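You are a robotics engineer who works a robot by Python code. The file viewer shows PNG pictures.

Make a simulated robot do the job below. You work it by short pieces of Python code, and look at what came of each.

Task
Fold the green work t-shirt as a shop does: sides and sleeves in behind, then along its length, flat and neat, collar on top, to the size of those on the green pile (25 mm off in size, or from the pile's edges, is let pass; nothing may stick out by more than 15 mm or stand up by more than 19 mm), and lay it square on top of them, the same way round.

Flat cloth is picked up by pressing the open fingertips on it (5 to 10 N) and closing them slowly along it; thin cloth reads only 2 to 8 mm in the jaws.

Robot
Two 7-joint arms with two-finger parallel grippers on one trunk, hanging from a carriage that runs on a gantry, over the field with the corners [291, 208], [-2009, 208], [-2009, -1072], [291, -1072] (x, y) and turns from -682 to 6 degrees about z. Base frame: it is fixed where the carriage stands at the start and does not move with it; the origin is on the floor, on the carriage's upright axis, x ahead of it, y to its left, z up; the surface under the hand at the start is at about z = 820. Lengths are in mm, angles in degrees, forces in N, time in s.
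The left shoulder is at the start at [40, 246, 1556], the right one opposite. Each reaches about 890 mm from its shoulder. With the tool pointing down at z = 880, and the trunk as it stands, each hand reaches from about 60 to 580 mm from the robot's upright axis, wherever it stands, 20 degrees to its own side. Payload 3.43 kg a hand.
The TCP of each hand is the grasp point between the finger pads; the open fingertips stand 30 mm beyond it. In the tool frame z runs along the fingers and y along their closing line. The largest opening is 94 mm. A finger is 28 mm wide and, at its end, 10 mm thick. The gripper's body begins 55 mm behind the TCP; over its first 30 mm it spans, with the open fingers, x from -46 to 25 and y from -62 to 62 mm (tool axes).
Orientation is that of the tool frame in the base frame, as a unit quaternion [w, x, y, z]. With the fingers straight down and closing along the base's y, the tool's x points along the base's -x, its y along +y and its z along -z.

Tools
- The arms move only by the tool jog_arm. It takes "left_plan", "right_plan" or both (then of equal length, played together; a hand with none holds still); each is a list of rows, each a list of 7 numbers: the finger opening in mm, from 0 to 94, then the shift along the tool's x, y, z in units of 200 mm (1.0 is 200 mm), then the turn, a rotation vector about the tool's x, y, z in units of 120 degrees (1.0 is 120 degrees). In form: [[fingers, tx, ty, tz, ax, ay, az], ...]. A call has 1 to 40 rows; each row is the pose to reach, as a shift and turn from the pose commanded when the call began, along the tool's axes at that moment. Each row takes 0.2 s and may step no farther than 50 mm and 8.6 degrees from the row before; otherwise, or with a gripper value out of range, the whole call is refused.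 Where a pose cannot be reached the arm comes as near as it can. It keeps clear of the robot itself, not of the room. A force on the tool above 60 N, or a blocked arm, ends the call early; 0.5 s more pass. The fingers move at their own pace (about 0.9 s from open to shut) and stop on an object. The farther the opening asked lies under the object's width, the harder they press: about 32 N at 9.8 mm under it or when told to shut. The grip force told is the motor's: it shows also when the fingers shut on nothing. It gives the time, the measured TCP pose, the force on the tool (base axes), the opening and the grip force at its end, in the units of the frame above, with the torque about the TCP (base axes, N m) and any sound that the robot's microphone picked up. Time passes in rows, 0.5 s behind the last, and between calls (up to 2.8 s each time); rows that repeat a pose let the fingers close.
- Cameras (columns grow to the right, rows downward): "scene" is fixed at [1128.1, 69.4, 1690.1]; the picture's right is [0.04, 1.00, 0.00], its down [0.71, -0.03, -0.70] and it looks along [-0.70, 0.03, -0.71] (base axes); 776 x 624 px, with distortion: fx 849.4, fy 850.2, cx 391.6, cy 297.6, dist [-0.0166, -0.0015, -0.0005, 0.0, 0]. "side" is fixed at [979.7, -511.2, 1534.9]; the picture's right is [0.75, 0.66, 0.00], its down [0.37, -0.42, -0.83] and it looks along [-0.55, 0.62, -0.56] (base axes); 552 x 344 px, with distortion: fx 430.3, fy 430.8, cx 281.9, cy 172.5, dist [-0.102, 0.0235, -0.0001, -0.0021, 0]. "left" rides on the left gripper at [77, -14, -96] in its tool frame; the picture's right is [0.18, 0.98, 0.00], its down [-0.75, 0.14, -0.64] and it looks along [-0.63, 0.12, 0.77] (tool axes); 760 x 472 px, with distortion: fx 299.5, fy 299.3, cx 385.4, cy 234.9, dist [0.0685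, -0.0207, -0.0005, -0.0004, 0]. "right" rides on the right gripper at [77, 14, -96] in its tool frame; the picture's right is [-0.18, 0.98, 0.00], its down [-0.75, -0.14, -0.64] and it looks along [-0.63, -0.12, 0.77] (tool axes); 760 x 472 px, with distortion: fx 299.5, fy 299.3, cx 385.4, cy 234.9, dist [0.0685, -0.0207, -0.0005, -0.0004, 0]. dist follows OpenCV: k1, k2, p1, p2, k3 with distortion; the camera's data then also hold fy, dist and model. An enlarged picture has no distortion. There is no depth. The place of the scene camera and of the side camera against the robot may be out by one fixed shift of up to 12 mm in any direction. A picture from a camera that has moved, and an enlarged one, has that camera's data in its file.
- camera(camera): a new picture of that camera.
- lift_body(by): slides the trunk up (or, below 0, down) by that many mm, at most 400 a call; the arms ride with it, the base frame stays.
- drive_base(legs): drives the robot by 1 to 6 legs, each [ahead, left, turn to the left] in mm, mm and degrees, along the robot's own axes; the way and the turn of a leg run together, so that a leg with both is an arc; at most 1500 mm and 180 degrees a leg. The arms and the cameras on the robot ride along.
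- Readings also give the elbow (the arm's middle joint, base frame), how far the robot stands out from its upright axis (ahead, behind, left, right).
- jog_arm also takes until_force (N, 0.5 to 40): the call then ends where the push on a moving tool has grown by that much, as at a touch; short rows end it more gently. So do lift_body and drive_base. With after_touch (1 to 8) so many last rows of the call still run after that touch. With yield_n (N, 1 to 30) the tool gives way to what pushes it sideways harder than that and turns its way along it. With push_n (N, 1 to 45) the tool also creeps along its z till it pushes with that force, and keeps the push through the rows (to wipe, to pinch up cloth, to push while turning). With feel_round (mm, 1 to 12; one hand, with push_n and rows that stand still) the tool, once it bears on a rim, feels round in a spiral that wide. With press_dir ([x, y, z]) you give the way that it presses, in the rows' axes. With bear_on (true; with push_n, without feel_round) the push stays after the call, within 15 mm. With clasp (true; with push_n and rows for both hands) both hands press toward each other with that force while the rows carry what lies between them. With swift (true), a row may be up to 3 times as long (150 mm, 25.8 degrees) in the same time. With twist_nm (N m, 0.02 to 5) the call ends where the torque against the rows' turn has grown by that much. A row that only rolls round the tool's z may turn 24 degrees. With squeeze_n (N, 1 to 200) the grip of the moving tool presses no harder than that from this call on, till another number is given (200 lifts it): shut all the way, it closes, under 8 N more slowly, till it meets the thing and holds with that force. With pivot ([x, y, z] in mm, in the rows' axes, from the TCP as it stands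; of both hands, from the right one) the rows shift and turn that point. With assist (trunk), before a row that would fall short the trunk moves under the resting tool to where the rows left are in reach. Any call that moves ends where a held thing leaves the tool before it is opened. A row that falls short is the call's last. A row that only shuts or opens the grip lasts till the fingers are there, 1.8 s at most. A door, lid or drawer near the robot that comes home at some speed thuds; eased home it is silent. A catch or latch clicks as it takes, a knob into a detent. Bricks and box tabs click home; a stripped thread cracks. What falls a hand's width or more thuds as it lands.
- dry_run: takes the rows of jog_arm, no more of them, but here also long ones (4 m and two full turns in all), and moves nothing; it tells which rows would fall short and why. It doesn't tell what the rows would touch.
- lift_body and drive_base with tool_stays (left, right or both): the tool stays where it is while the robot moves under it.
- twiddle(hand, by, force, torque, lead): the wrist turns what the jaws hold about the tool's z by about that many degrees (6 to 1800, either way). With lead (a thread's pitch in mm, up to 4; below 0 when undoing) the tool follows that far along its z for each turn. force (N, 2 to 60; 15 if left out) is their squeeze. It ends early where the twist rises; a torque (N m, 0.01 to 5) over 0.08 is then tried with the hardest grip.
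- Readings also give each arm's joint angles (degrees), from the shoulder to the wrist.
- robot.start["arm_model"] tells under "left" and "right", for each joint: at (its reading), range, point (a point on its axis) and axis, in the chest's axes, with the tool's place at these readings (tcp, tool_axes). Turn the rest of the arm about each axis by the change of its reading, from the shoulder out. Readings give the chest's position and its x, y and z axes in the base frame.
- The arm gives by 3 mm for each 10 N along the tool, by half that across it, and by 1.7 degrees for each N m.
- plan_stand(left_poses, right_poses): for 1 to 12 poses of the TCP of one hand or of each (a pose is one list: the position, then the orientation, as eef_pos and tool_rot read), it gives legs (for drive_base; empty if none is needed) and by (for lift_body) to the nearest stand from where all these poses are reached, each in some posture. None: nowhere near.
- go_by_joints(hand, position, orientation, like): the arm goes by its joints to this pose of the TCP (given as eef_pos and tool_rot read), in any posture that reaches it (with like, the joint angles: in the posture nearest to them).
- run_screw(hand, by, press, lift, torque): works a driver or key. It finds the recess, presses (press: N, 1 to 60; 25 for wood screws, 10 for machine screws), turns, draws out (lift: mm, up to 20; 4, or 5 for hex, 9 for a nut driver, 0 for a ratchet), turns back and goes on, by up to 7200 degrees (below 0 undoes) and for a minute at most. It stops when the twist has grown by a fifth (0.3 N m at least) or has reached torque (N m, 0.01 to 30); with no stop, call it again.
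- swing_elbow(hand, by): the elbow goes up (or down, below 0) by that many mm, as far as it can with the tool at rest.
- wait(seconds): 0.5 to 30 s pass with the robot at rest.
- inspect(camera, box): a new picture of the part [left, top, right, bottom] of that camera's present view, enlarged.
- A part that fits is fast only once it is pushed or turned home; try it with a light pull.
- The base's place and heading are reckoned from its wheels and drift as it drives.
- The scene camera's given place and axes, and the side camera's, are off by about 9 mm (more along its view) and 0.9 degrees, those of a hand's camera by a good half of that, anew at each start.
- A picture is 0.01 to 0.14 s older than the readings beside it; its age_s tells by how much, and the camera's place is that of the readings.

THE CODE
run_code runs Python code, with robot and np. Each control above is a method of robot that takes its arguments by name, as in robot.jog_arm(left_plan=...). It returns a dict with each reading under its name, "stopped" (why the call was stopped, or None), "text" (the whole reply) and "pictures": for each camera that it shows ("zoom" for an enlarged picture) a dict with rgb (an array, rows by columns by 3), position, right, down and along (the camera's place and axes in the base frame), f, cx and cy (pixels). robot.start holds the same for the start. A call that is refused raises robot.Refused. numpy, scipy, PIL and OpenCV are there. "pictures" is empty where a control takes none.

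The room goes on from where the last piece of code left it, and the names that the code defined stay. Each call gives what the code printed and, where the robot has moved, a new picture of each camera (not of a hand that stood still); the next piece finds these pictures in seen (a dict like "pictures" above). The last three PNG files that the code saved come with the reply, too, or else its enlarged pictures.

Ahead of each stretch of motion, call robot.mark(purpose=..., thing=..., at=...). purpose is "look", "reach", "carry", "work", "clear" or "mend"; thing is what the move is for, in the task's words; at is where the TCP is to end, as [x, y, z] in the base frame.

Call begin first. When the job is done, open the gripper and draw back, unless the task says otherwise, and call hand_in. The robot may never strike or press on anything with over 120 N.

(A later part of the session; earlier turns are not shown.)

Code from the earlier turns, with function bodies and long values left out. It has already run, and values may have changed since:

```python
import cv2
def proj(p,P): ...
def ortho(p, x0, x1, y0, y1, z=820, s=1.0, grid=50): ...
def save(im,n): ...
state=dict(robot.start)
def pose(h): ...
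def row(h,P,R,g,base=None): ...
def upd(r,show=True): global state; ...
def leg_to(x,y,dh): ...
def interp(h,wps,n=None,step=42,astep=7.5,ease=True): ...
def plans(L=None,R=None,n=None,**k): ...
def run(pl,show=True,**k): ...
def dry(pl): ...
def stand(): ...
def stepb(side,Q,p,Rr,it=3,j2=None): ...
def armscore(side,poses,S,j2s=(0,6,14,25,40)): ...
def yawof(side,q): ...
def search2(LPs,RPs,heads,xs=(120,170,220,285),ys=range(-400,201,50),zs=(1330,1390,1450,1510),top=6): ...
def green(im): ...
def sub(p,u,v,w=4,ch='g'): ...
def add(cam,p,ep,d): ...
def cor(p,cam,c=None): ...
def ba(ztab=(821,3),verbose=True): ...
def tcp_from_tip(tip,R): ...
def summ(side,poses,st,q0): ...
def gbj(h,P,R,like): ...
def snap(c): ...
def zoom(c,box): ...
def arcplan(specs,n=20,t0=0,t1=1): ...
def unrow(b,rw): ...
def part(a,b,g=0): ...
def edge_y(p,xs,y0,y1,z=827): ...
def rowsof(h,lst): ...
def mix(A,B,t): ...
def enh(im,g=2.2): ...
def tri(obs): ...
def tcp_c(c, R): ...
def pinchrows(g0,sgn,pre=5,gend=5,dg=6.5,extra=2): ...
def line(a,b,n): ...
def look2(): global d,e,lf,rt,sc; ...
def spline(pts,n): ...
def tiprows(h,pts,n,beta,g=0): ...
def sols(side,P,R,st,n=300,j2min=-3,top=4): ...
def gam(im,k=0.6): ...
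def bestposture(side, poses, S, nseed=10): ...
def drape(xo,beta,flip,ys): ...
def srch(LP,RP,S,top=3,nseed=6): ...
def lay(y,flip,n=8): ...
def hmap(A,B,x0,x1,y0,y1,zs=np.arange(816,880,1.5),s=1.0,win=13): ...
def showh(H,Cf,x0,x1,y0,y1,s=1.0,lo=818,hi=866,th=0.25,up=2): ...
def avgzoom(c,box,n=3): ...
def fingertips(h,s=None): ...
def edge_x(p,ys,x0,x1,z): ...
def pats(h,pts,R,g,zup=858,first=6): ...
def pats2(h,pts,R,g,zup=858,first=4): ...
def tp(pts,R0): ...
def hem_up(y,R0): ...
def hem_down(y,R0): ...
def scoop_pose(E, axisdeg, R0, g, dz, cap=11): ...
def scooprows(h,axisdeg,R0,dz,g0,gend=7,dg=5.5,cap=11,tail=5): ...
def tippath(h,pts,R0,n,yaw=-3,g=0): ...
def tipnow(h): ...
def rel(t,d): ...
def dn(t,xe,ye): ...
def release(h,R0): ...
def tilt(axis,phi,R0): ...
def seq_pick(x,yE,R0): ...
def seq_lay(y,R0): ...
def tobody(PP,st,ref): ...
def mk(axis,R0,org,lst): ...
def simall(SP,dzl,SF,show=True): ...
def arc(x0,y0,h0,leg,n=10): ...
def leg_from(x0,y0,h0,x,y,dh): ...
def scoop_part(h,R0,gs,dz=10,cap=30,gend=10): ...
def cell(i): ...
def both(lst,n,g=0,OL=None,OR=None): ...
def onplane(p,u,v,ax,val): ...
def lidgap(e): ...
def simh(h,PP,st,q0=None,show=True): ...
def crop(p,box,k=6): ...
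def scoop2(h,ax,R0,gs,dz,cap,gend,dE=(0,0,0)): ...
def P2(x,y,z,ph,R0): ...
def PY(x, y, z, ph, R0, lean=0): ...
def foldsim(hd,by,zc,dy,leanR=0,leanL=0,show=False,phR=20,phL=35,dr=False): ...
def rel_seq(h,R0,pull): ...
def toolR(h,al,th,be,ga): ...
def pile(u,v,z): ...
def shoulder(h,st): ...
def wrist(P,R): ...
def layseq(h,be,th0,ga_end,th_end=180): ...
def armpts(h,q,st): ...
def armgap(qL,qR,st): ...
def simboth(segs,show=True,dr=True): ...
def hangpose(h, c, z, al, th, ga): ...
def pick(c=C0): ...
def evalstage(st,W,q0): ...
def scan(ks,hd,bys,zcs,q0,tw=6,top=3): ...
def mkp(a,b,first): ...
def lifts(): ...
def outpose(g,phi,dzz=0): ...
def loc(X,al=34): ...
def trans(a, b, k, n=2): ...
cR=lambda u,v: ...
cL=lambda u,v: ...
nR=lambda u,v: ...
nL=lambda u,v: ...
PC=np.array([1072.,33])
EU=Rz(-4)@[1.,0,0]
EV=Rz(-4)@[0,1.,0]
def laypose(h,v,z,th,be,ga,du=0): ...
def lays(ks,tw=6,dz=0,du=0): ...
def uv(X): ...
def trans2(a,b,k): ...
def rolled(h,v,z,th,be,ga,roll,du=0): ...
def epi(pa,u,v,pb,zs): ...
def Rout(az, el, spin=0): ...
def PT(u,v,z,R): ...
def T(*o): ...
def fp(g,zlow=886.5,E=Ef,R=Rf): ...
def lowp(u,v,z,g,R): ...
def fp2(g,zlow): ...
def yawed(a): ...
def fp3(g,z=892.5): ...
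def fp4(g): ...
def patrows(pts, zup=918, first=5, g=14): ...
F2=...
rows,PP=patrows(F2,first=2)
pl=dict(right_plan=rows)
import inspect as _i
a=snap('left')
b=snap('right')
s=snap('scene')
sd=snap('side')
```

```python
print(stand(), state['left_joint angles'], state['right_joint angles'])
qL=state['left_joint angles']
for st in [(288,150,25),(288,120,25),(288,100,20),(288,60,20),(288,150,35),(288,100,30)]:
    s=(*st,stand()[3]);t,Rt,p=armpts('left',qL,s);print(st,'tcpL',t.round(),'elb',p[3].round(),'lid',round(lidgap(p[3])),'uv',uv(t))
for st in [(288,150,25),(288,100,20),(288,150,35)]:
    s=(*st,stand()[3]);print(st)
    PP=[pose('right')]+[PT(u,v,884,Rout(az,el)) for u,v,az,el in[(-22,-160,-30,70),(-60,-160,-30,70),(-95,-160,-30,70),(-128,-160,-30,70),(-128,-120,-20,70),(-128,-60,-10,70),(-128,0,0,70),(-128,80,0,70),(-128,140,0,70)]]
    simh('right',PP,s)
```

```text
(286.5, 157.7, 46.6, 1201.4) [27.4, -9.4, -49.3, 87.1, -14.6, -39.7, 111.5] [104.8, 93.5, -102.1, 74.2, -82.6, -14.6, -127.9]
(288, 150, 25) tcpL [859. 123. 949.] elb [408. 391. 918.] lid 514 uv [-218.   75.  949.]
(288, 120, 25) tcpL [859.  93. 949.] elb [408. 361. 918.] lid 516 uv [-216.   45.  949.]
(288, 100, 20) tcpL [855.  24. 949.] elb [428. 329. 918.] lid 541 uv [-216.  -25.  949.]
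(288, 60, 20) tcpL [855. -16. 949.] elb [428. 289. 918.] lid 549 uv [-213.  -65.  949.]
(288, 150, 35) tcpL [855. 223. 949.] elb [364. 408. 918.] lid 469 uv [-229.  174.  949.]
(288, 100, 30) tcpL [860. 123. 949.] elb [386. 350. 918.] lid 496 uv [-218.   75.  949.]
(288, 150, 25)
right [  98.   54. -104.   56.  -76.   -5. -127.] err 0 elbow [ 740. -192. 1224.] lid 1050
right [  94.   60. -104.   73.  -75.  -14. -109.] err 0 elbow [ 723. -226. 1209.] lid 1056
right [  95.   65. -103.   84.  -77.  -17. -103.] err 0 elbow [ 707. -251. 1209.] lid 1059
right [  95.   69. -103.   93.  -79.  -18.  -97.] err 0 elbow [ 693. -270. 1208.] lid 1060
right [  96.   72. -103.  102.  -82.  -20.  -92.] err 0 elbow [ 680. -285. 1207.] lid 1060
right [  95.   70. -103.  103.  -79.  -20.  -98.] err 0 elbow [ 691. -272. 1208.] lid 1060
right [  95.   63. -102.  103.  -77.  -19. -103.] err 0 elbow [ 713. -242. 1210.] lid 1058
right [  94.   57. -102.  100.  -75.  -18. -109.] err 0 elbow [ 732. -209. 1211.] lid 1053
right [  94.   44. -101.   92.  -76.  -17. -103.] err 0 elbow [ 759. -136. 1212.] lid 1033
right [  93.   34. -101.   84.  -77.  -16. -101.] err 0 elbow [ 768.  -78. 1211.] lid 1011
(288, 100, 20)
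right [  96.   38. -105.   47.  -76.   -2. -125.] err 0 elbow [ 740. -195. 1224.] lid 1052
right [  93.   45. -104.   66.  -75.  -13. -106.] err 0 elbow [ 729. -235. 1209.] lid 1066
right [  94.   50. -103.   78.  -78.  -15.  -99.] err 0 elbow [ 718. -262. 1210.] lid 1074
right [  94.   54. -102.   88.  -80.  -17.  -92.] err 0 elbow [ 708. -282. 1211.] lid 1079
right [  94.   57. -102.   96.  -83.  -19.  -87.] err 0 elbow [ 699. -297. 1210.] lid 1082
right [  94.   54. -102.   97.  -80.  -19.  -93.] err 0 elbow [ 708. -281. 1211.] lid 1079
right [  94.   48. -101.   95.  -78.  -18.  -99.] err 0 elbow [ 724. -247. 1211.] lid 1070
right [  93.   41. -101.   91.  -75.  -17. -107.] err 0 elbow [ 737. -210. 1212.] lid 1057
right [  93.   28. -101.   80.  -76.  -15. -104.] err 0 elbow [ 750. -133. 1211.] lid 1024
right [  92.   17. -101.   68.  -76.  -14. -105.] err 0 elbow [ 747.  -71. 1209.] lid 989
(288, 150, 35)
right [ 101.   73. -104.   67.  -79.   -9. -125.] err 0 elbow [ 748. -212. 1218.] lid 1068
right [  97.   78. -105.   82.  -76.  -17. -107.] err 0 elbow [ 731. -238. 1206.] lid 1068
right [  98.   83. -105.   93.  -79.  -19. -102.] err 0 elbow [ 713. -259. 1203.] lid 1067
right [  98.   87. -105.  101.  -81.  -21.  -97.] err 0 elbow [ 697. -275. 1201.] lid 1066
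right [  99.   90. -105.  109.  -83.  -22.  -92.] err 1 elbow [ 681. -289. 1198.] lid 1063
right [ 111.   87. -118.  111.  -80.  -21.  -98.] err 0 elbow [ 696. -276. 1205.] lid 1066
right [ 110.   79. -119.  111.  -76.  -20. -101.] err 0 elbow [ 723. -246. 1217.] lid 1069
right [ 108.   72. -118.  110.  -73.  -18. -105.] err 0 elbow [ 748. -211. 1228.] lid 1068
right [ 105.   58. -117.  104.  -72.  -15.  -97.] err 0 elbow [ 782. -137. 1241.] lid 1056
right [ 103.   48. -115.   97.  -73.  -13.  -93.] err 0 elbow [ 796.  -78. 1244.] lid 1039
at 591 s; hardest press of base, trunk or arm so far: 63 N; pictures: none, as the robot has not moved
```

```python
for st in [(288,150,25),(288,150,29),(288,150,32)]:
    s=(*st,stand()[3]);print(st)
    PP=[pose('right')]+[PT(u,v,884,Rout(az,el)) for u,v,az,el in[(-22,-160,-30,70),(-128,-160,-30,70),(-128,-60,-10,70),(-128,0,0,70),(-128,80,0,70),(-128,140,0,70),(-128,140,0,80)]]
    Q=simh('right',PP,s,show=False)
    print([round(armgap(qL,q,s)) for q in Q])
    t,Rt,p=armpts('left',qL,s);cam=t+Rt@[77,-14,-96];print('cam',cam.round(),(Rt@[-.63,.12,.77]).round(2),'z',Rt[:,2].round(2),'x',Rt[:,0].round(2))
```

```text
(288, 150, 25)
[203, 165, 124, 43, 11, -32, -2, 10]
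cam [748.  99. 996.] [ 0.9  0.2 -0.4] z [ 0.8 -0.5 -0.3] x [-0.5 -0.9  0. ]
(288, 150, 29)
[237, 202, 160, 70, 32, -13, -18, -4]
cam [750. 131. 996.] [ 0.9  0.3 -0.4] z [ 0.8 -0.4 -0.3] x [-0.4 -0.9  0. ]
(288, 150, 32)
[265, 232, 189, 95, 50, 7, -31, -14]
cam [750. 155. 996.] [ 0.9  0.3 -0.4] z [ 0.9 -0.4 -0.3] x [-0.4 -0.9  0. ]
at 591 s; hardest press of base, trunk or arm so far: 63 N; pictures: none, as the robot has not moved
```

```python
def Robs(az,el):
    a,e=np.radians([az,el]);d=np.array([np.cos(a)*np.cos(e),np.sin(a)*np.cos(e),-np.sin(e)]);x=np.array([np.sin(a),-np.cos(a),0])
    return np.stack([x,np.cross(d,x),d],1)
print(pose('left')[1].round(2))
for zc in(1261,1301):
  s=(288,150,25,zc);t,Rt,p=armpts('left',qL,s)
  for P,az,el in[((750,110,925),-35,15),((730,90,935),-32,15)]:
    R=Robs(az,el);P=np.array(P,float);print(zc,P,'cam',(P+R@[77,-14,-96]).round(),(R@[-.63,.12,.77]).round(2))
    from scipy.spatial.transform import Rotation as Ro,Slerp
    sl=Slerp([0,1],Ro.from_matrix([Rt,R]));PP=[(t+(P-t)*f,sl(f).as_matrix()) for f in(0,.33,.66,1)]
    QL=simh('left',PP,s,show=False);tt,_,pp=armpts('left',QL[-1],s);print(QL[-1].round(),'err',np.linalg.norm(tt-P).round(),pp[3:].round().tolist())
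    PR=[pose('right')]+[PT(u,v,884,Rout(az,el)) for u,v,az,el in[(-22,-160,-30,70),(-128,-160,-30,70),(-128,-60,-10,70),(-128,0,0,70),(-128,80,0,70),(-128,140,0,70),(-50,165,10,60),(95,165,15,45)]]
    Q=simh('right',PR,s,show=False);print([round(armgap(QL[-1],q,s)) for q in Q],[round(np.linalg.norm(armpts('right',q,s)[0]-pr[0])) for q,pr in zip(Q,PR)],Q[:,4].round())
```

```text
[[-0.1 -0.3  0.9]
 [-1.   0.1 -0.1]
 [ 0.  -0.9 -0.3]]
1261 [750. 110. 925.] cam [633.  98. 963.] [ 0.9  0.1 -0.3]
[ 13.   3. -58.  98.  -7. -26. 104.] err 0.0 [[305.0, 422.0, 933.0], [542.0, 266.0, 960.0], [600.0, 215.0, 974.0], [643.0, 185.0, 960.0]]
[269, 223, 150, 90, 66, 64, 96, 150, 162] [0, 0, 0, 0, 0, 0, 0, 0, 0] [-69. -67. -72. -69. -67. -69. -71. -56. -30.]
1261 [730.  90. 935.] cam [614.  72. 973.] [ 0.9  0.2 -0.3]
[ 11.   3. -63. 101.   3. -29. 100.] err 0.0 [[295.0, 412.0, 930.0], [514.0, 233.0, 965.0], [574.0, 187.0, 984.0], [619.0, 159.0, 970.0]]
[271, 225, 144, 90, 73, 85, 120, 175, 159] [0, 0, 0, 0, 0, 0, 0, 0, 0] [-69. -67. -72. -69. -67. -69. -71. -56. -30.]
1301 [750. 110. 925.] cam [633.  98. 963.] [ 0.9  0.1 -0.3]
[ 12.   3. -59.  92.  -5. -20. 103.] err 0.0 [[300.0, 419.0, 972.0], [539.0, 265.0, 968.0], [600.0, 215.0, 974.0], [643.0, 185.0, 960.0]]
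[269, 223, 150, 90, 66, 64, 96, 150, 154] [0, 0, 0, 0, 0, 0, 0, 0, 0] [-64. -62. -66. -63. -61. -64. -66. -51. -26.]
1301 [730.  90. 935.] cam [614.  72. 973.] [ 0.9  0.2 -0.3]
[ 10.   3. -64.  96.   4. -23. 100.] err 0.0 [[288.0, 409.0, 968.0], [512.0, 233.0, 973.0], [574.0, 187.0, 984.0], [619.0, 159.0, 970.0]]
[271, 225, 144, 90, 73, 85, 120, 175, 152] [0, 0, 0, 0, 0, 0, 0, 0, 0] [-64. -62. -66. -63. -61. -64. -66. -51. -26.]
at 591 s; hardest press of base, trunk or arm so far: 63 N; pictures: none, as the robot has not moved
```

```python
V0=snap('right')
robot.mark(purpose='reach',thing='green work t-shirt',at=[float(x) for x in pose('right')[0]])
r=robot.lift_body(by=80,tool_stays='right');upd(r);print(r['stopped'],stand())
if not r['stopped']:
    r=robot.drive_base(legs=[leg_to(286,150,25-stand()[2])],tool_stays='right');upd(r);print(r['stopped'],stand());print([l for l in r['text'].split('\n') if 'cut' in l or 'leant' in l])
print(state['left_joint angles'],state['right_joint angles'],uv(tipnow('right')))
```

```text
t 592.5 stopped None base [285.0, 157.2, 46.6] chest [286.6, 157.7, 1281.4]
left [828.6, 340.8, 1028.3] [0.37, -0.537, 0.621, -0.433] F [-2.4, -0.9, 1.5] open 15.1 grip 0.0 q [27.5, -9.3, -49.6, 87.0, -14.5, -39.6, 111.7]
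right [1070.6, -123.5, 948.4] [0.12, 0.841, 0.523, 0.072] F [1.0, -1.7, 0.5] open 14.0 grip 0.0 q [98.8, 91.8, -112.9, 73.7, -67.3, -9.7, -125.4]
None (286.6, 157.7, 46.6, 1281.4)
t 596.1 stopped None base [286.6, 147.0, 24.9] chest [288.0, 150.0, 1282.2]
left [859.3, 123.4, 1029.1] [0.284, -0.413, 0.71, -0.495] F [-1.8, 0.1, 0.5] open 15.1 grip 0.0 q [27.5, -9.3, -49.6, 87.0, -14.4, -39.5, 111.7]
right [1071.8, -120.1, 948.7] [0.118, 0.84, 0.524, 0.071] F [-0.4, -2.3, -0.4] open 14.0 grip 0.1 q [91.4, 51.0, -111.4, 53.4, -65.1, -0.5, -123.9]
None (288.0, 150.0, 24.9, 1282.2)
[]
[27.5, -9.3, -49.6, 87.0, -14.4, -39.5, 111.7] [91.4, 51.0, -111.4, 53.4, -65.1, -0.5, -123.9] [  18. -156.  920.]
at 596 s; hardest press of base, trunk or arm so far: 63 N; pictures: scene, right, left, side
```

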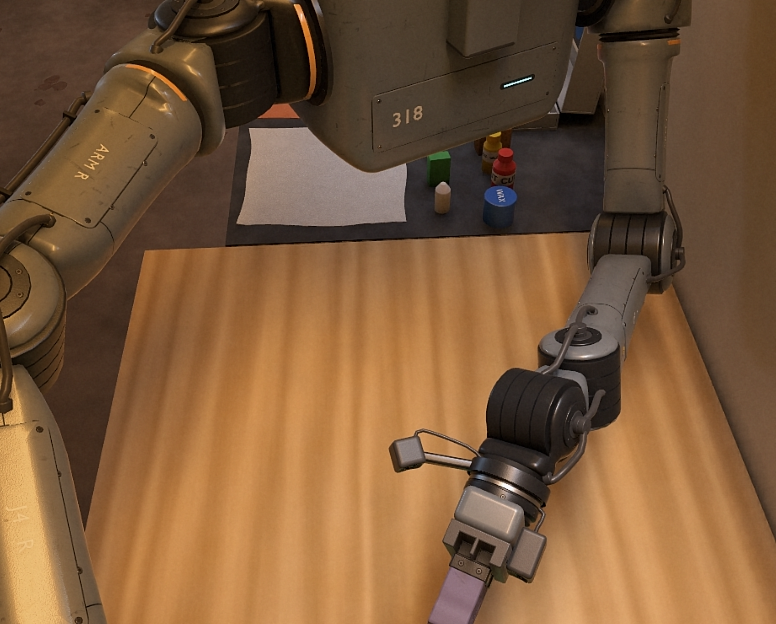

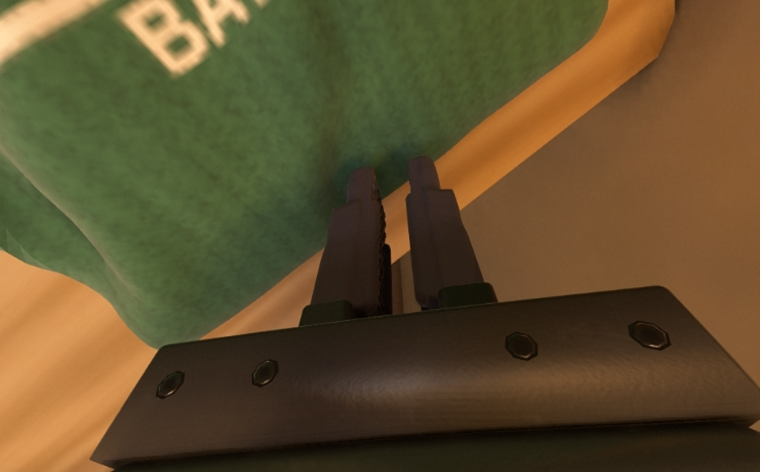

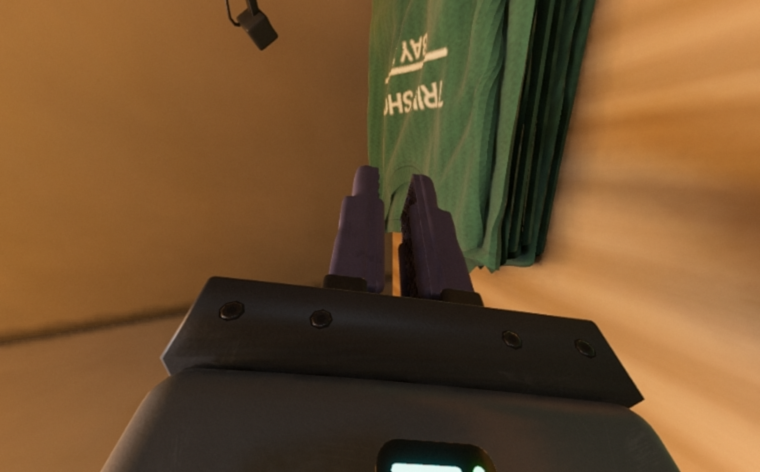

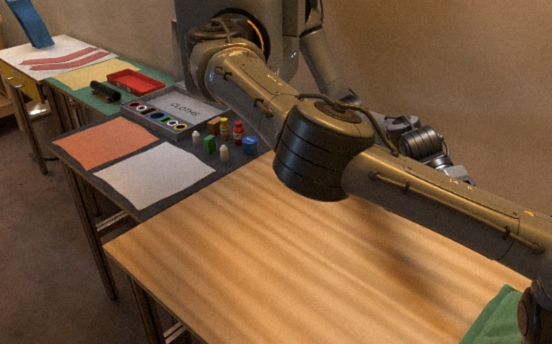

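```python
L0=snap('left');R0=snap('right')
WL=[(np.array([735,65,930.]),Robs(-35,10),90)]
WR=[(*PT(-70,-150,945,Rout(-25,72)),14)]
pl=plans(WL,WR)
print(len(pl['left_plan']))
if dry(pl):
    robot.mark(purpose='reach',thing='green work t-shirt',at=[float(x) for x in WR[0][0]])
    run(pl)
    L1=snap('left');R1=snap('right')
    z=avgzoom('left',[250,0,560,300]);save(np.ascontiguousarray(np.rot90(gam(z['rgb']),-1)),'a.png')
    H,Cf=hmap(R0,R1,890,1130,-170,40,zs=np.arange(850,935,1.5));save(showh(H,Cf,890,1130,-170,40,lo=865,hi=925,up=4),'b.png')
```

```text
6
dry: every row is in reach
t 598.5 stopped None base [286.5, 147.0, 24.9] chest [287.7, 150.1, 1281.8]
left [734.3, 64.6, 929.7] [0.297, -0.354, 0.679, -0.57] F [-3.5, -0.5, 0.7] open 89.6 grip 0.1 q [10.4, 0.4, -64.3, 92.6, 2.1, -17.2, 99.4]
right [982.3, -107.2, 972.3] [0.133, 0.851, 0.501, 0.079] F [-0.3, -1.8, 0.1] open 14.0 grip 0.1 q [96.1, 65.6, -108.2, 86.1, -72.7, -13.8, -105.9]
["left joints allow a turn about the tool's z of: [350.0, -60.0]", "right joints allow a turn about the tool's z of: [280.0, -70.0]", 'hardest press of base, trunk or arm so far: 63 N', 'stops so far: 5']
at 598 s; hardest press of base, trunk or arm so far: 63 N; pictures: scene, right, left, side, a.png, b.png
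```

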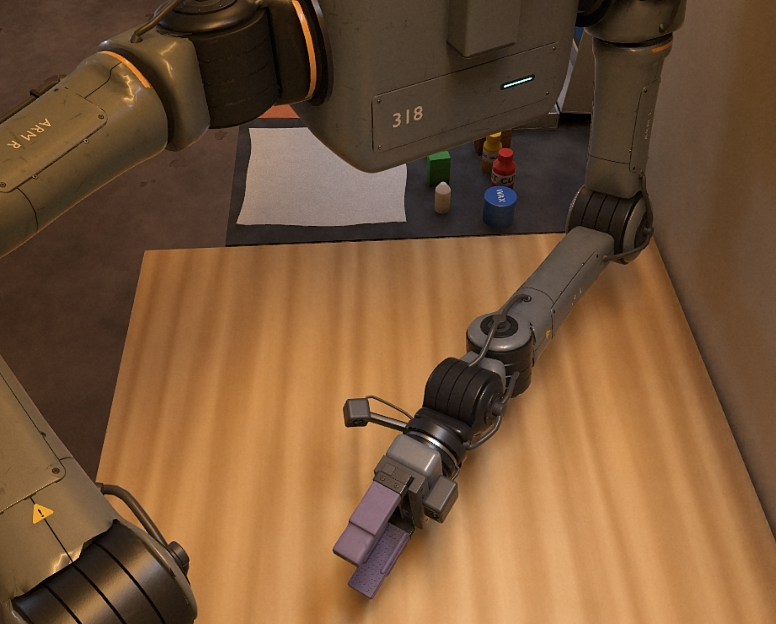

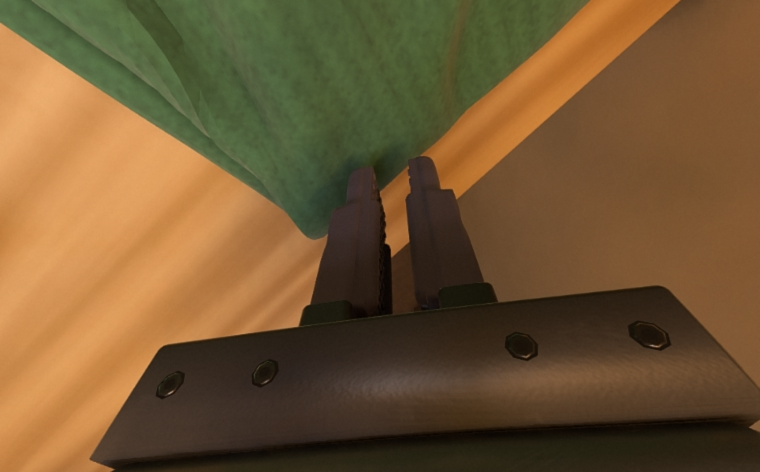

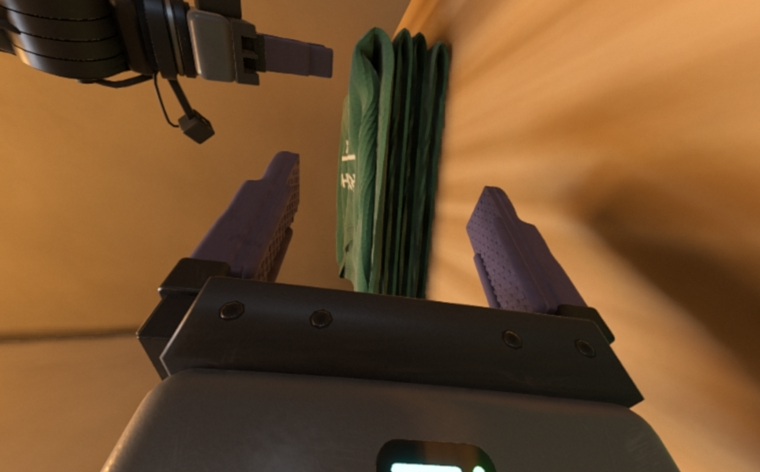

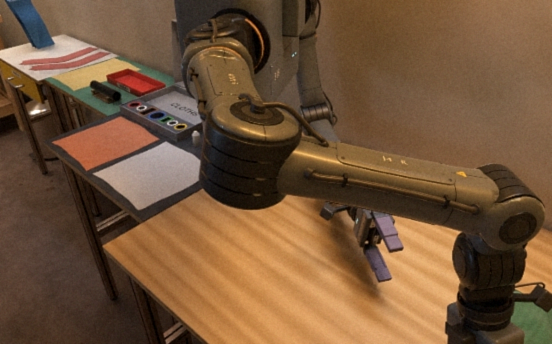

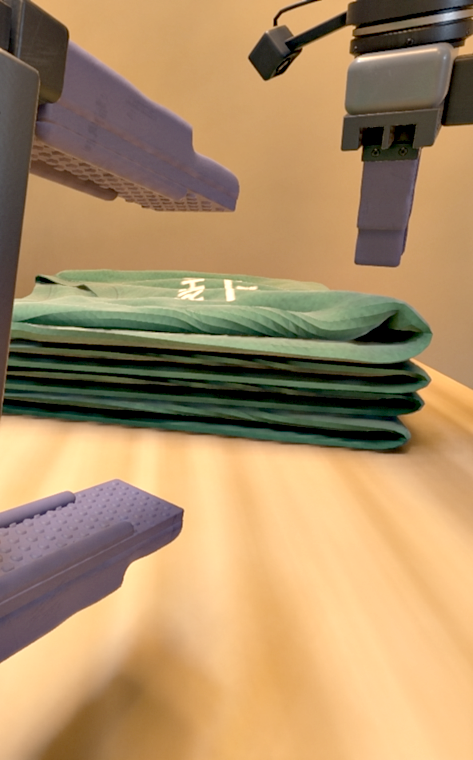

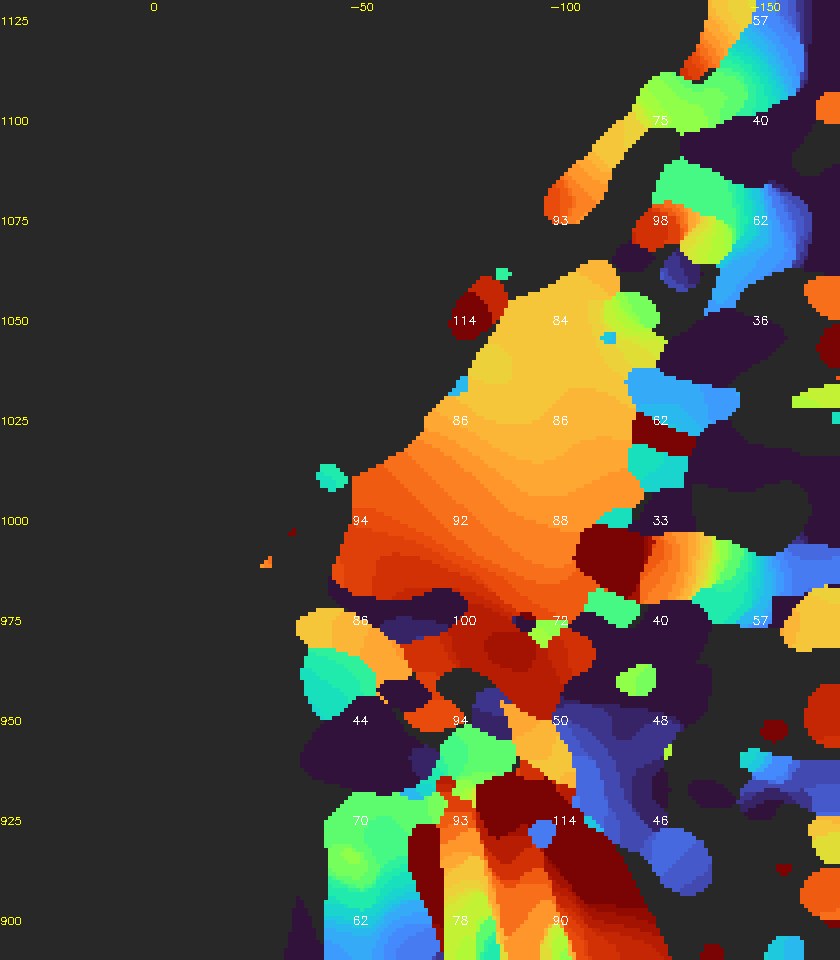

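```python
def elev(p,u=-137,v0=200,v1=-210,z0=810,z1=950,s=3):
    vs=np.arange(v0,v1,-1/s);zs=np.arange(z1,z0,-1/s);V,Z=np.meshgrid(vs,zs)
    X=np.array([*PC,0])+EU*u+V.reshape(-1,1)*EV+np.array([0,0,1.])*Z.reshape(-1,1)
    q=proj(p,X).astype(np.float32);im=cv2.remap(np.ascontiguousarray(gam(p['rgb'])),q[:,0].reshape(V.shape),q[:,1].reshape(V.shape),cv2.INTER_CUBIC)
    ov=im.copy()
    for z in range(820,z1,20):cv2.line(ov,(0,int((z1-z)*s)),(im.shape[1],int((z1-z)*s)),(255,255,255),1)
    for v in range(-200,v0,50):cv2.line(ov,(int((v0-v)*s),0),(int((v0-v)*s),im.shape[0]),(255,255,255),1)
    im=cv2.addWeighted(ov,.3,im,.7,0)
    for z in range(820,z1,20):cv2.putText(im,str(z),(im.shape[1]-32,int((z1-z)*s)+4),0,.42,(255,0,0),1)
    for v in range(-200,v0,50):cv2.putText(im,str(v),(int((v0-v)*s)-12,12),0,.42,(255,0,0),1)
    return im
def prof(n=4):
    z1=avgzoom('left',[310,10,470,170],n);z2=avgzoom('left',[310,150,470,310],n)
    a=elev(z1);b=elev(z2);m=a.sum(2,keepdims=True)
    k=int((200-(-20))*3);b[:,k:]=a[:,k:];return b,z1,z2
E1,z1,z2=prof();save(E1,'a.png')
save(np.ascontiguousarray(np.rot90(gam(z1['rgb']),-1)),'b.png')
save(ortho(R1,880,1100,-180,40,z=900,s=3.5),'c.png')
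print(L1['position'],uv(L1['position']))
```

```text
[606.8  56.2 964.2] [-466.   -9.  964.]
at 598 s; hardest press of base, trunk or arm so far: 63 N; pictures: a.png, b.png, c.png
```

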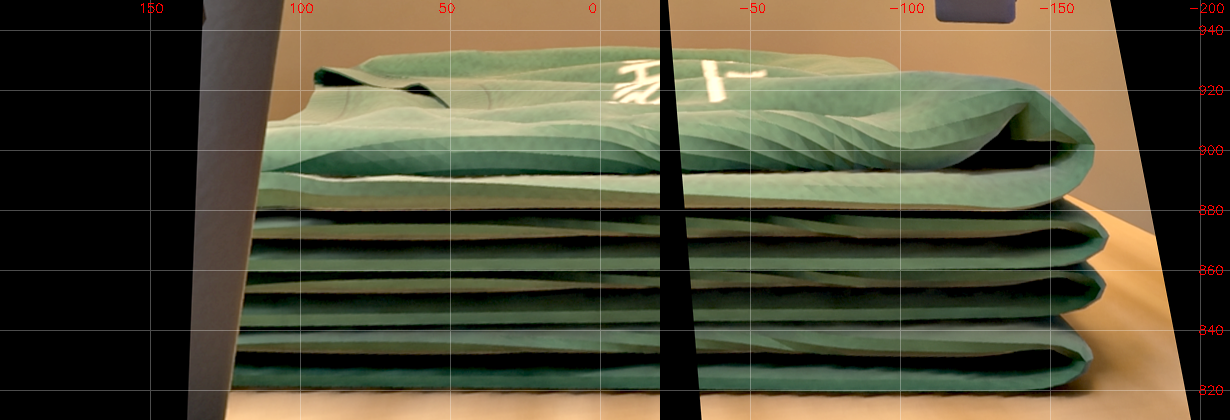

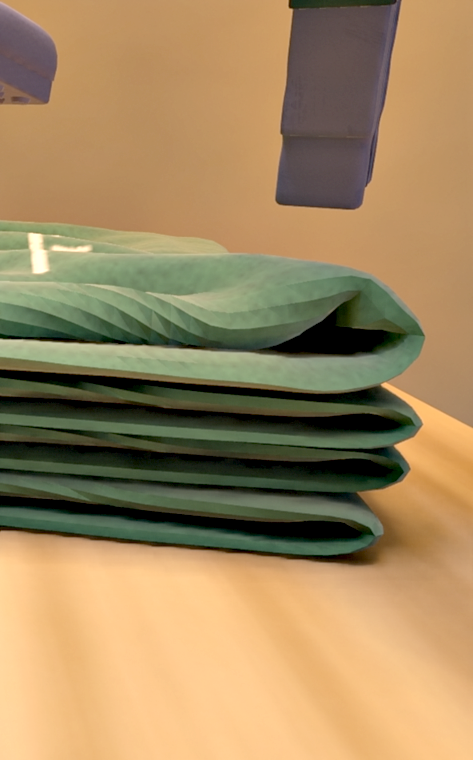

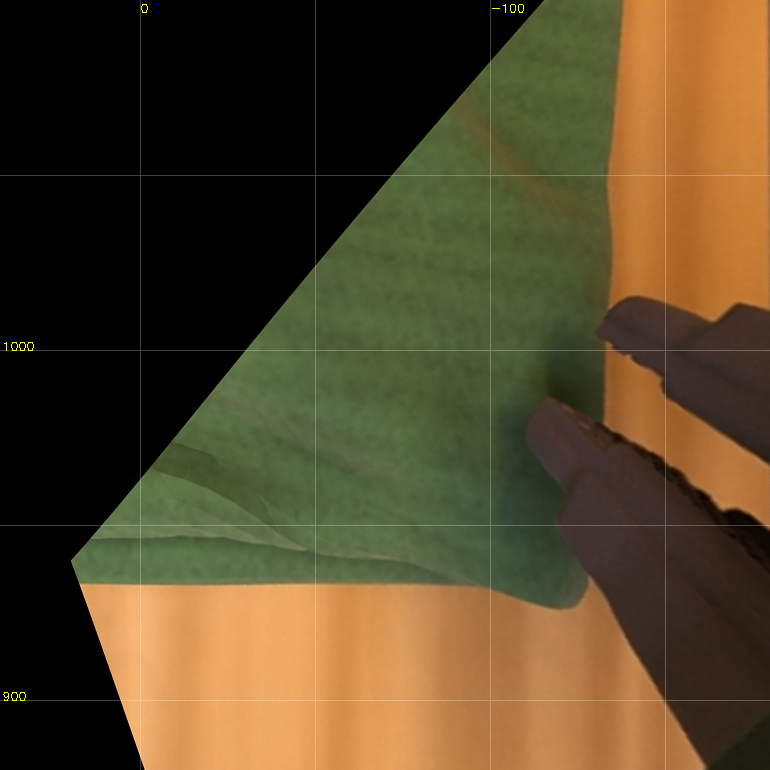

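```python
pts=[(-35,-154,884,0,-1,-22,73),(-68,-150,884,0,-1,-20,73),(-98,-130,885,-2,-2,-15,73),(-123,-135,885,-1,-2,-10,73),(-123,-160,884,0,0,-10,73),(-95,-160,884,0,0,-10,73)]
rows,PP=patrows(pts,zup=930,first=2)
rows+= [row('right',*PT(-95,-140,945,Rout(-10,73)),14)]
pl={'right_plan':rows}
if dry(pl):
    robot.mark(purpose='work',thing='green work t-shirt',at=[float(x) for x in PP[-1][0]])
    run(pl)
    R2=snap('right');E2,z1,z2=prof();save(np.vstack([E1,E2]),'a.png')
```

```text
dry: every row is in reach
t 606.0 stopped None base [286.5, 147.0, 24.9] chest [287.8, 150.1, 1282.2]
left [734.3, 64.4, 929.3] [0.297, -0.354, 0.679, -0.57] F [-3.8, 0.0, 1.3] open 89.6 grip 0.0 q [10.4, 0.3, -64.3, 92.4, 2.2, -17.1, 99.3]
right [959.4, -97.4, 973.8] [0.118, 0.78, 0.607, 0.093] F [-0.4, -2.2, -0.9] open 14.0 grip 0.1 q [96.3, 70.6, -107.4, 94.0, -70.3, -14.0, -118.4]
["right joints allow a turn about the tool's z of: [290.0, -50.0]", 'hardest press of base, trunk or arm so far: 63 N', 'stops so far: 5']
at 606 s; hardest press of base, trunk or arm so far: 63 N; pictures: scene, right, side, a.png
```

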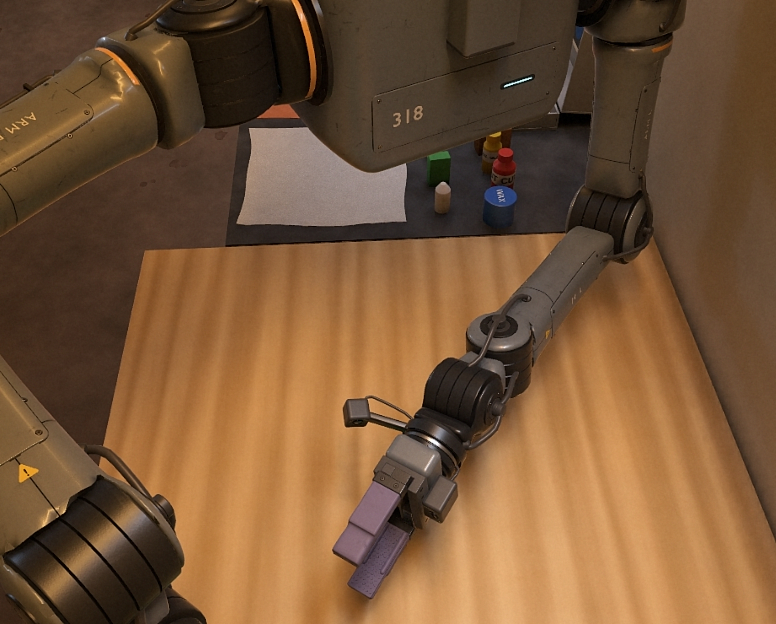

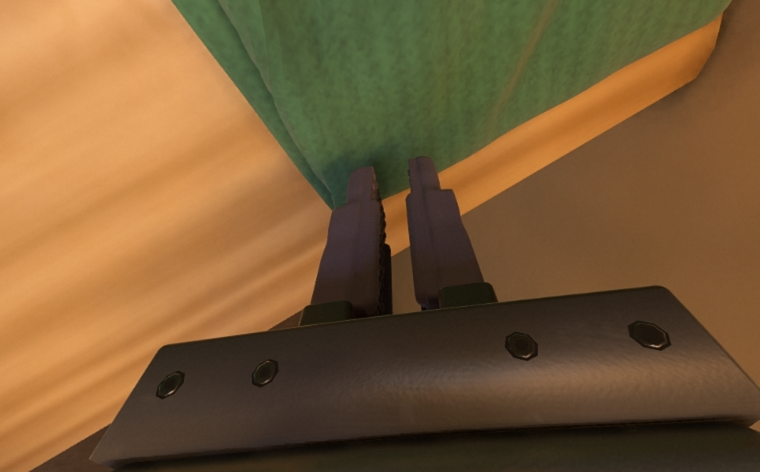

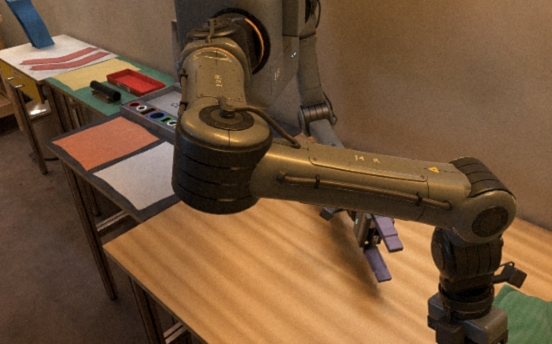

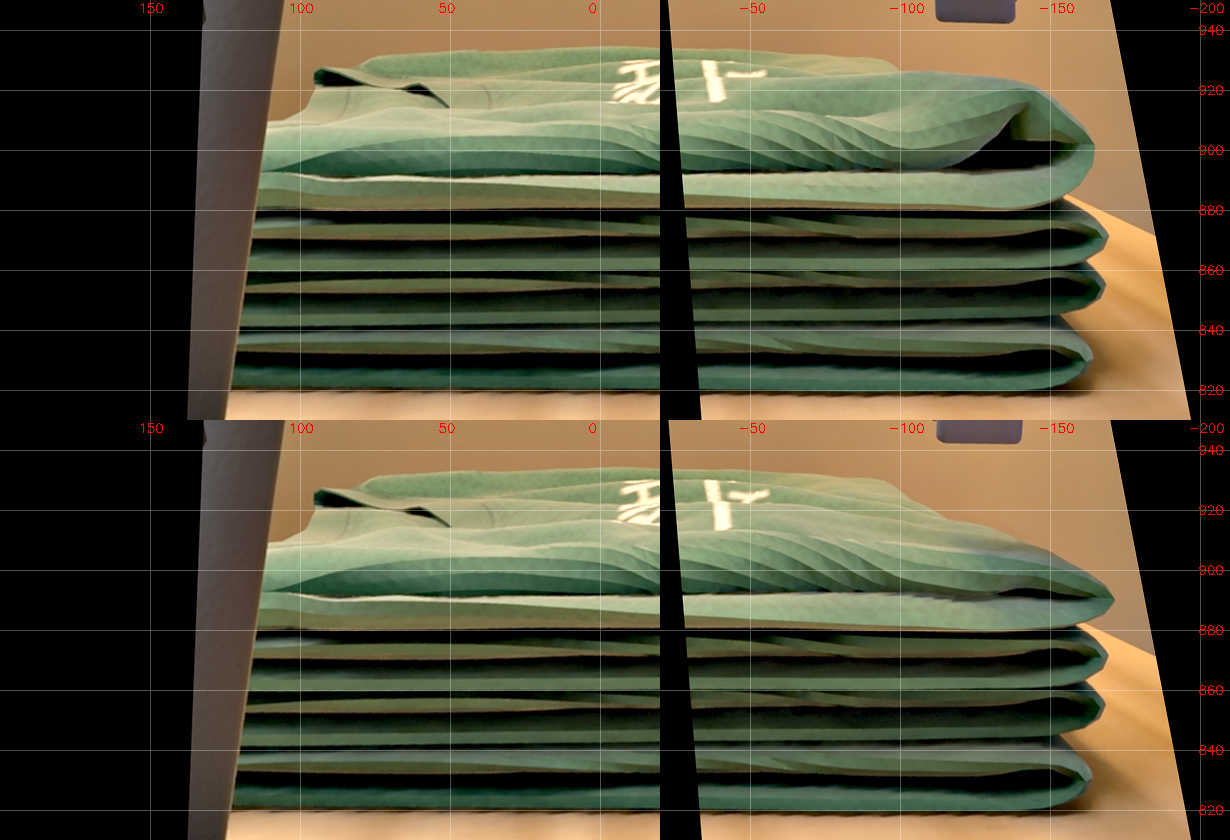

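```python
pts=[(-105,-98,886,-2,0,-5,73),(-88,-62,887,-2,0,-3,73),(-118,-64,886,-2,0,0,73),(-88,-26,887,-2,0,0,73),(-119,-28,886,-2,0,0,73),(-90,10,887,-2,0,0,73),(-120,8,886,-2,0,0,73)]
rows,PP=patrows(pts,zup=926,first=2)
rows+= [row('right',*PT(-115,25,945,Rout(0,73)),14)]
pl={'right_plan':rows}
if dry(pl):
    robot.mark(purpose='work',thing='green work t-shirt',at=[float(x) for x in PP[-1][0]])
    run(pl)
    R3=snap('right');E3,z1,z2=prof();save(np.vstack([E2,E3]),'a.png')
```

```text
dry: every row is in reach
t 613.9 stopped None base [286.5, 147.0, 24.9] chest [287.7, 150.1, 1282.9]
left [734.2, 64.4, 929.2] [0.297, -0.354, 0.679, -0.57] F [-3.9, -0.5, 0.0] open 89.6 grip 0.1 q [10.3, 0.3, -64.3, 92.3, 2.2, -17.0, 99.3]
right [949.5, 66.1, 973.5] [0.108, 0.723, 0.675, 0.1] F [-0.5, -1.2, -0.7] open 14.0 grip 0.0 q [94.6, 50.7, -106.0, 92.2, -71.7, -13.5, -110.2]
["right joints allow a turn about the tool's z of: [280.0, -70.0]", 'hardest press of base, trunk or arm so far: 63 N', 'stops so far: 5']
at 614 s; hardest press of base, trunk or arm so far: 63 N; pictures: scene, right, side, a.png
```

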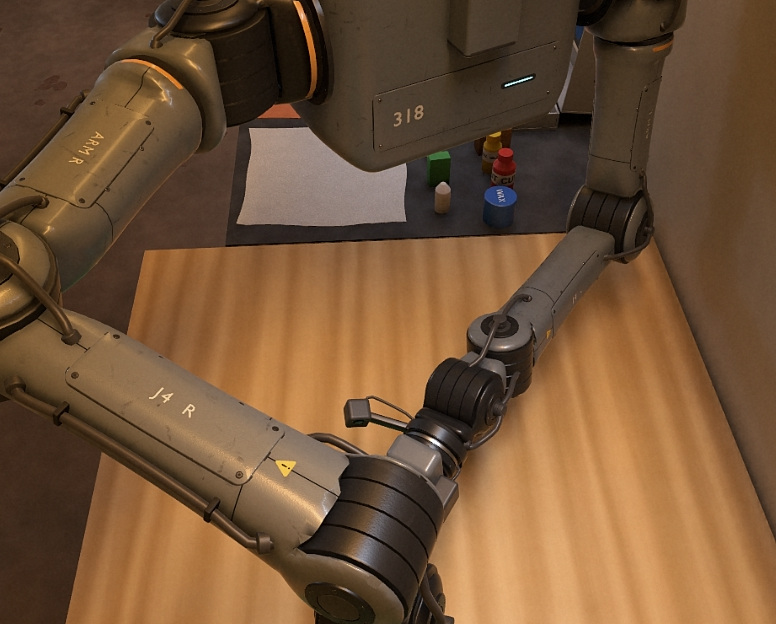

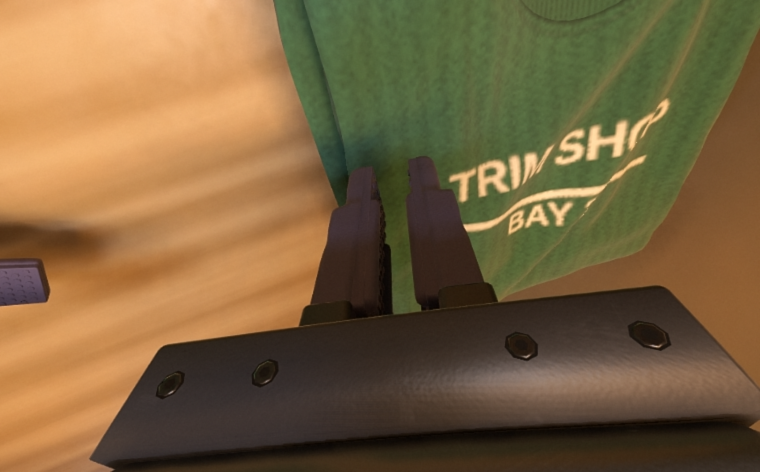

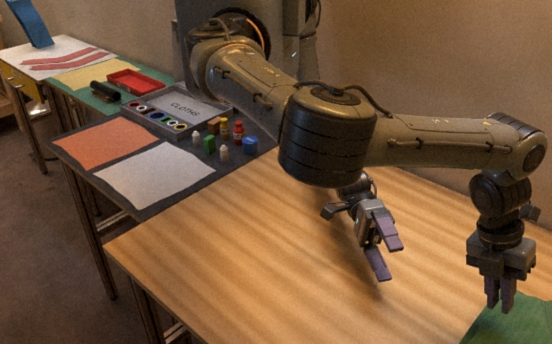

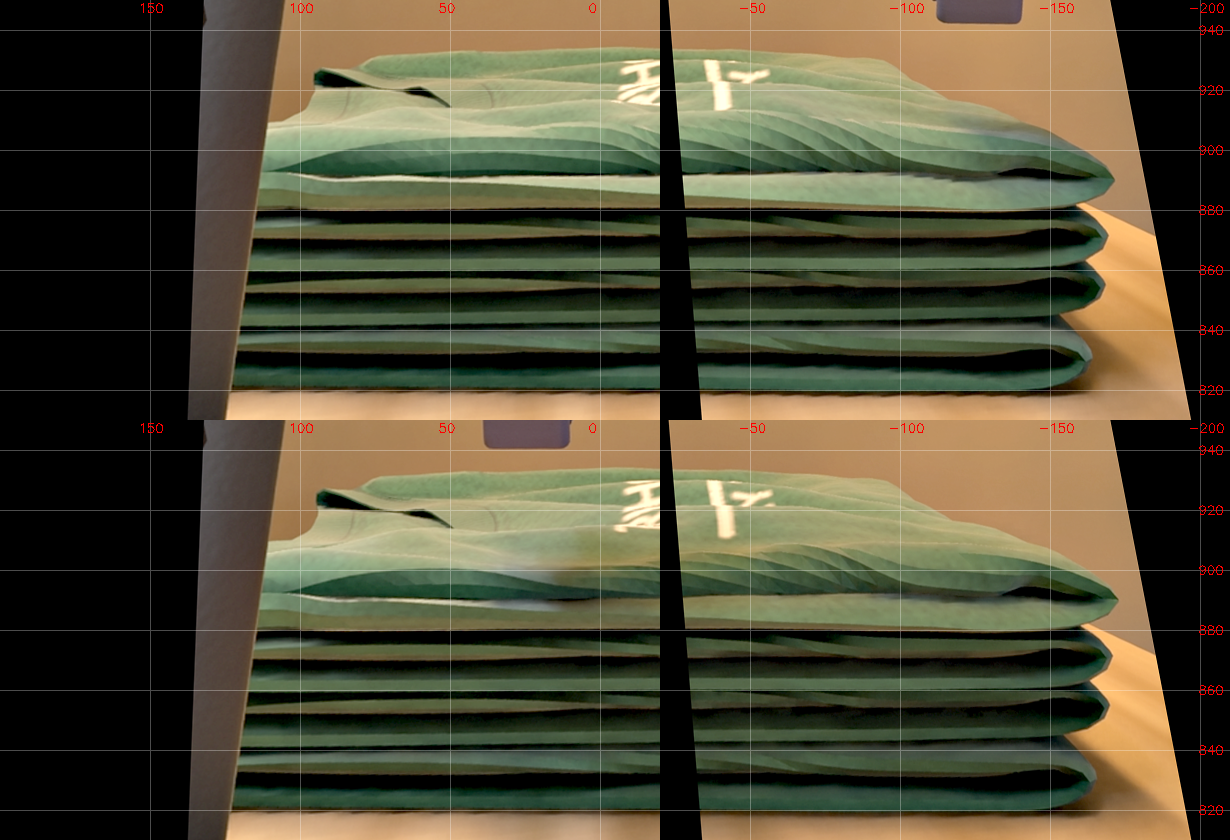

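```python
z=avgzoom('left',[325,200,405,300],5);save(np.ascontiguousarray(np.rot90(gam(z['rgb']),-1)),'a.png')
z=avgzoom('right',[400,0,760,260],3);save(gam(z['rgb']),'b.png')
save(ortho(R3,900,1240,-160,220,z=903,s=2.2),'c.png')
```

```text
at 614 s; hardest press of base, trunk or arm so far: 63 N; pictures: a.png, b.png, c.png
```

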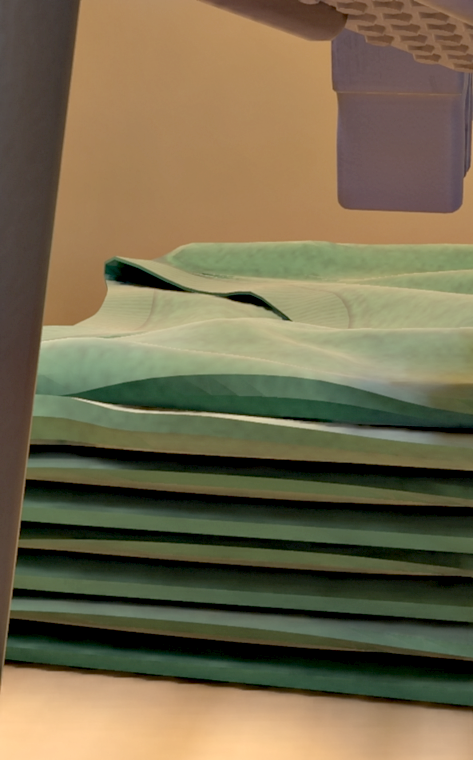

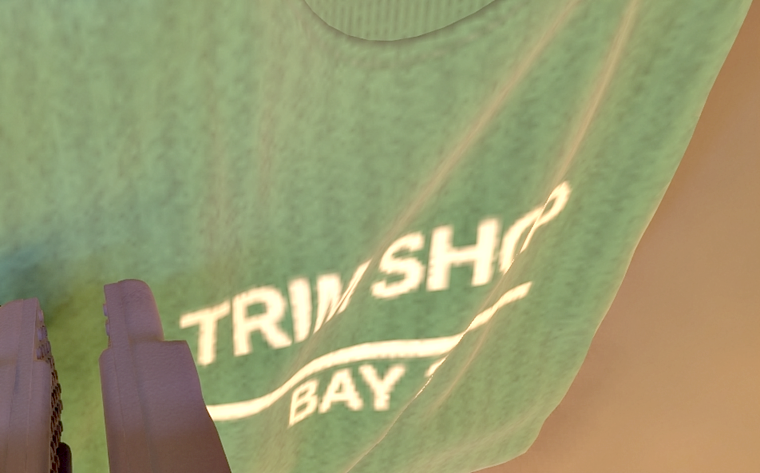

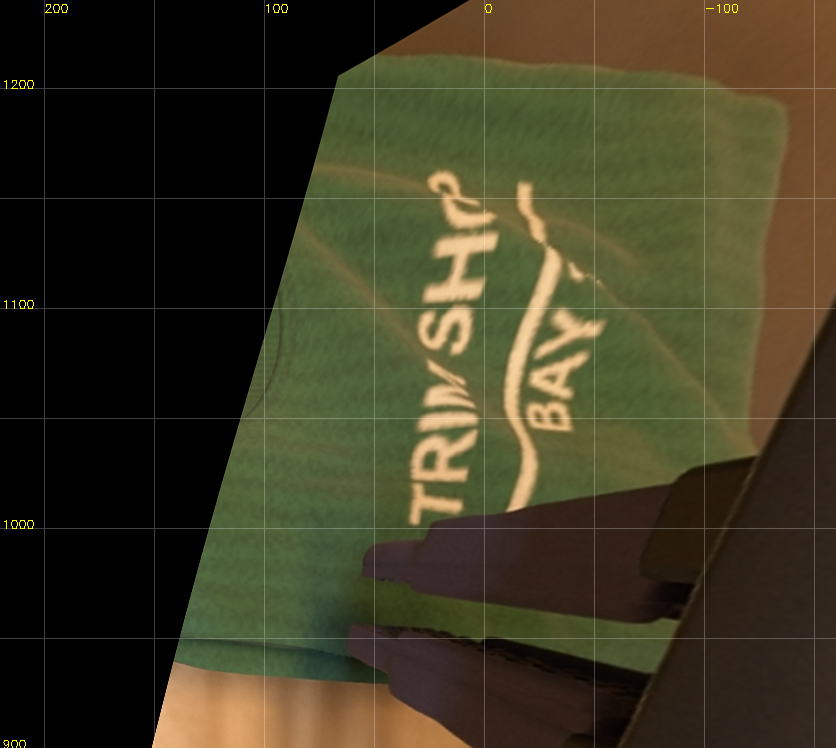

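```python
pts=[(-118,46,886,-2,0,0,73),(-84,58,887,-2,0,0,73),(-117,82,886,-2,0,0,73),(-80,96,887,-2,0,0,73),(-114,118,886,-2,0,0,73)]
rows,PP=patrows(pts,zup=922,first=2)
rows+= [row('right',*PT(-105+8*k,128+8*k,918+25*(k+1),Rout(0,73)),14) for k in range(3)]
n=len(rows)
WL=[(np.array([735,150,930.]),Robs(-31,10),90)]
lp=interp('left',WL,10);lp+= [lp[-1]]*(n-10)
pl={'right_plan':rows,'left_plan':lp}
Q=simboth([(stand(),{'left':[WL[0][:2]]*len(PP),'right':PP})],dr=False)
if dry(pl):
    robot.mark(purpose='work',thing='green work t-shirt',at=[float(x) for x in PP[-1][0]])
    run(pl)
    R4=snap('right');L4=snap('left');z=avgzoom('left',[310,60,480,300],4);save(elev(z,v0=230,v1=-180),'a.png')
    save(ortho(R4,900,1240,-160,260,z=900,s=2.2),'c.png')
```

```text
0 [ 10  10 -59 100   0 -17 103] [  89   46 -108   87  -66  -16 -110] err [0 0] gap 92 elL [274 448 952] lid 379 ymax 448 elRz 1268
1 [ 10  10 -59 100   0 -17 103] [  89   41 -108   77  -64  -12 -115] err [0 0] gap 122 elL [274 448 952] lid 379 ymax 448 elRz 1267
2 [ 10  10 -59 100   0 -17 103] [  88   40 -107   83  -66  -15 -109] err [0 0] gap 88 elL [274 448 952] lid 379 ymax 448 elRz 1266
3 [ 10  10 -59 100   0 -17 103] [  88   35 -107   71  -65  -11 -114] err [0 0] gap 124 elL [274 448 952] lid 379 ymax 448 elRz 1264
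4 [ 10  10 -59 100   0 -17 103] [  88   34 -107   77  -67  -14 -108] err [0 0] gap 95 elL [274 448 952] lid 379 ymax 448 elRz 1263
dry: every row is in reach
t 620.2 stopped None base [286.6, 147.0, 24.9] chest [287.7, 150.1, 1281.9]
left [734.9, 149.7, 930.2] [0.317, -0.377, 0.667, -0.559] F [-1.9, -0.5, 0.1] open 89.6 grip 0.0 q [9.8, 9.5, -59.0, 100.0, 0.0, -17.2, 103.5]
right [984.3, 184.4, 1021.1] [0.108, 0.723, 0.675, 0.101] F [0.4, -1.5, -0.2] open 14.0 grip 0.1 q [99.5, 29.4, -108.5, 72.0, -74.0, -4.0, -108.3]
["left joints allow a turn about the tool's z of: [340.0, -90.0]", "right joints allow a turn about the tool's z of: [280.0, -80.0]", 'hardest press of base, trunk or arm so far: 63 N', 'stops so far: 5']
at 620 s; hardest press of base, trunk or arm so far: 63 N; pictures: scene, right, left, side, a.png, c.png
```

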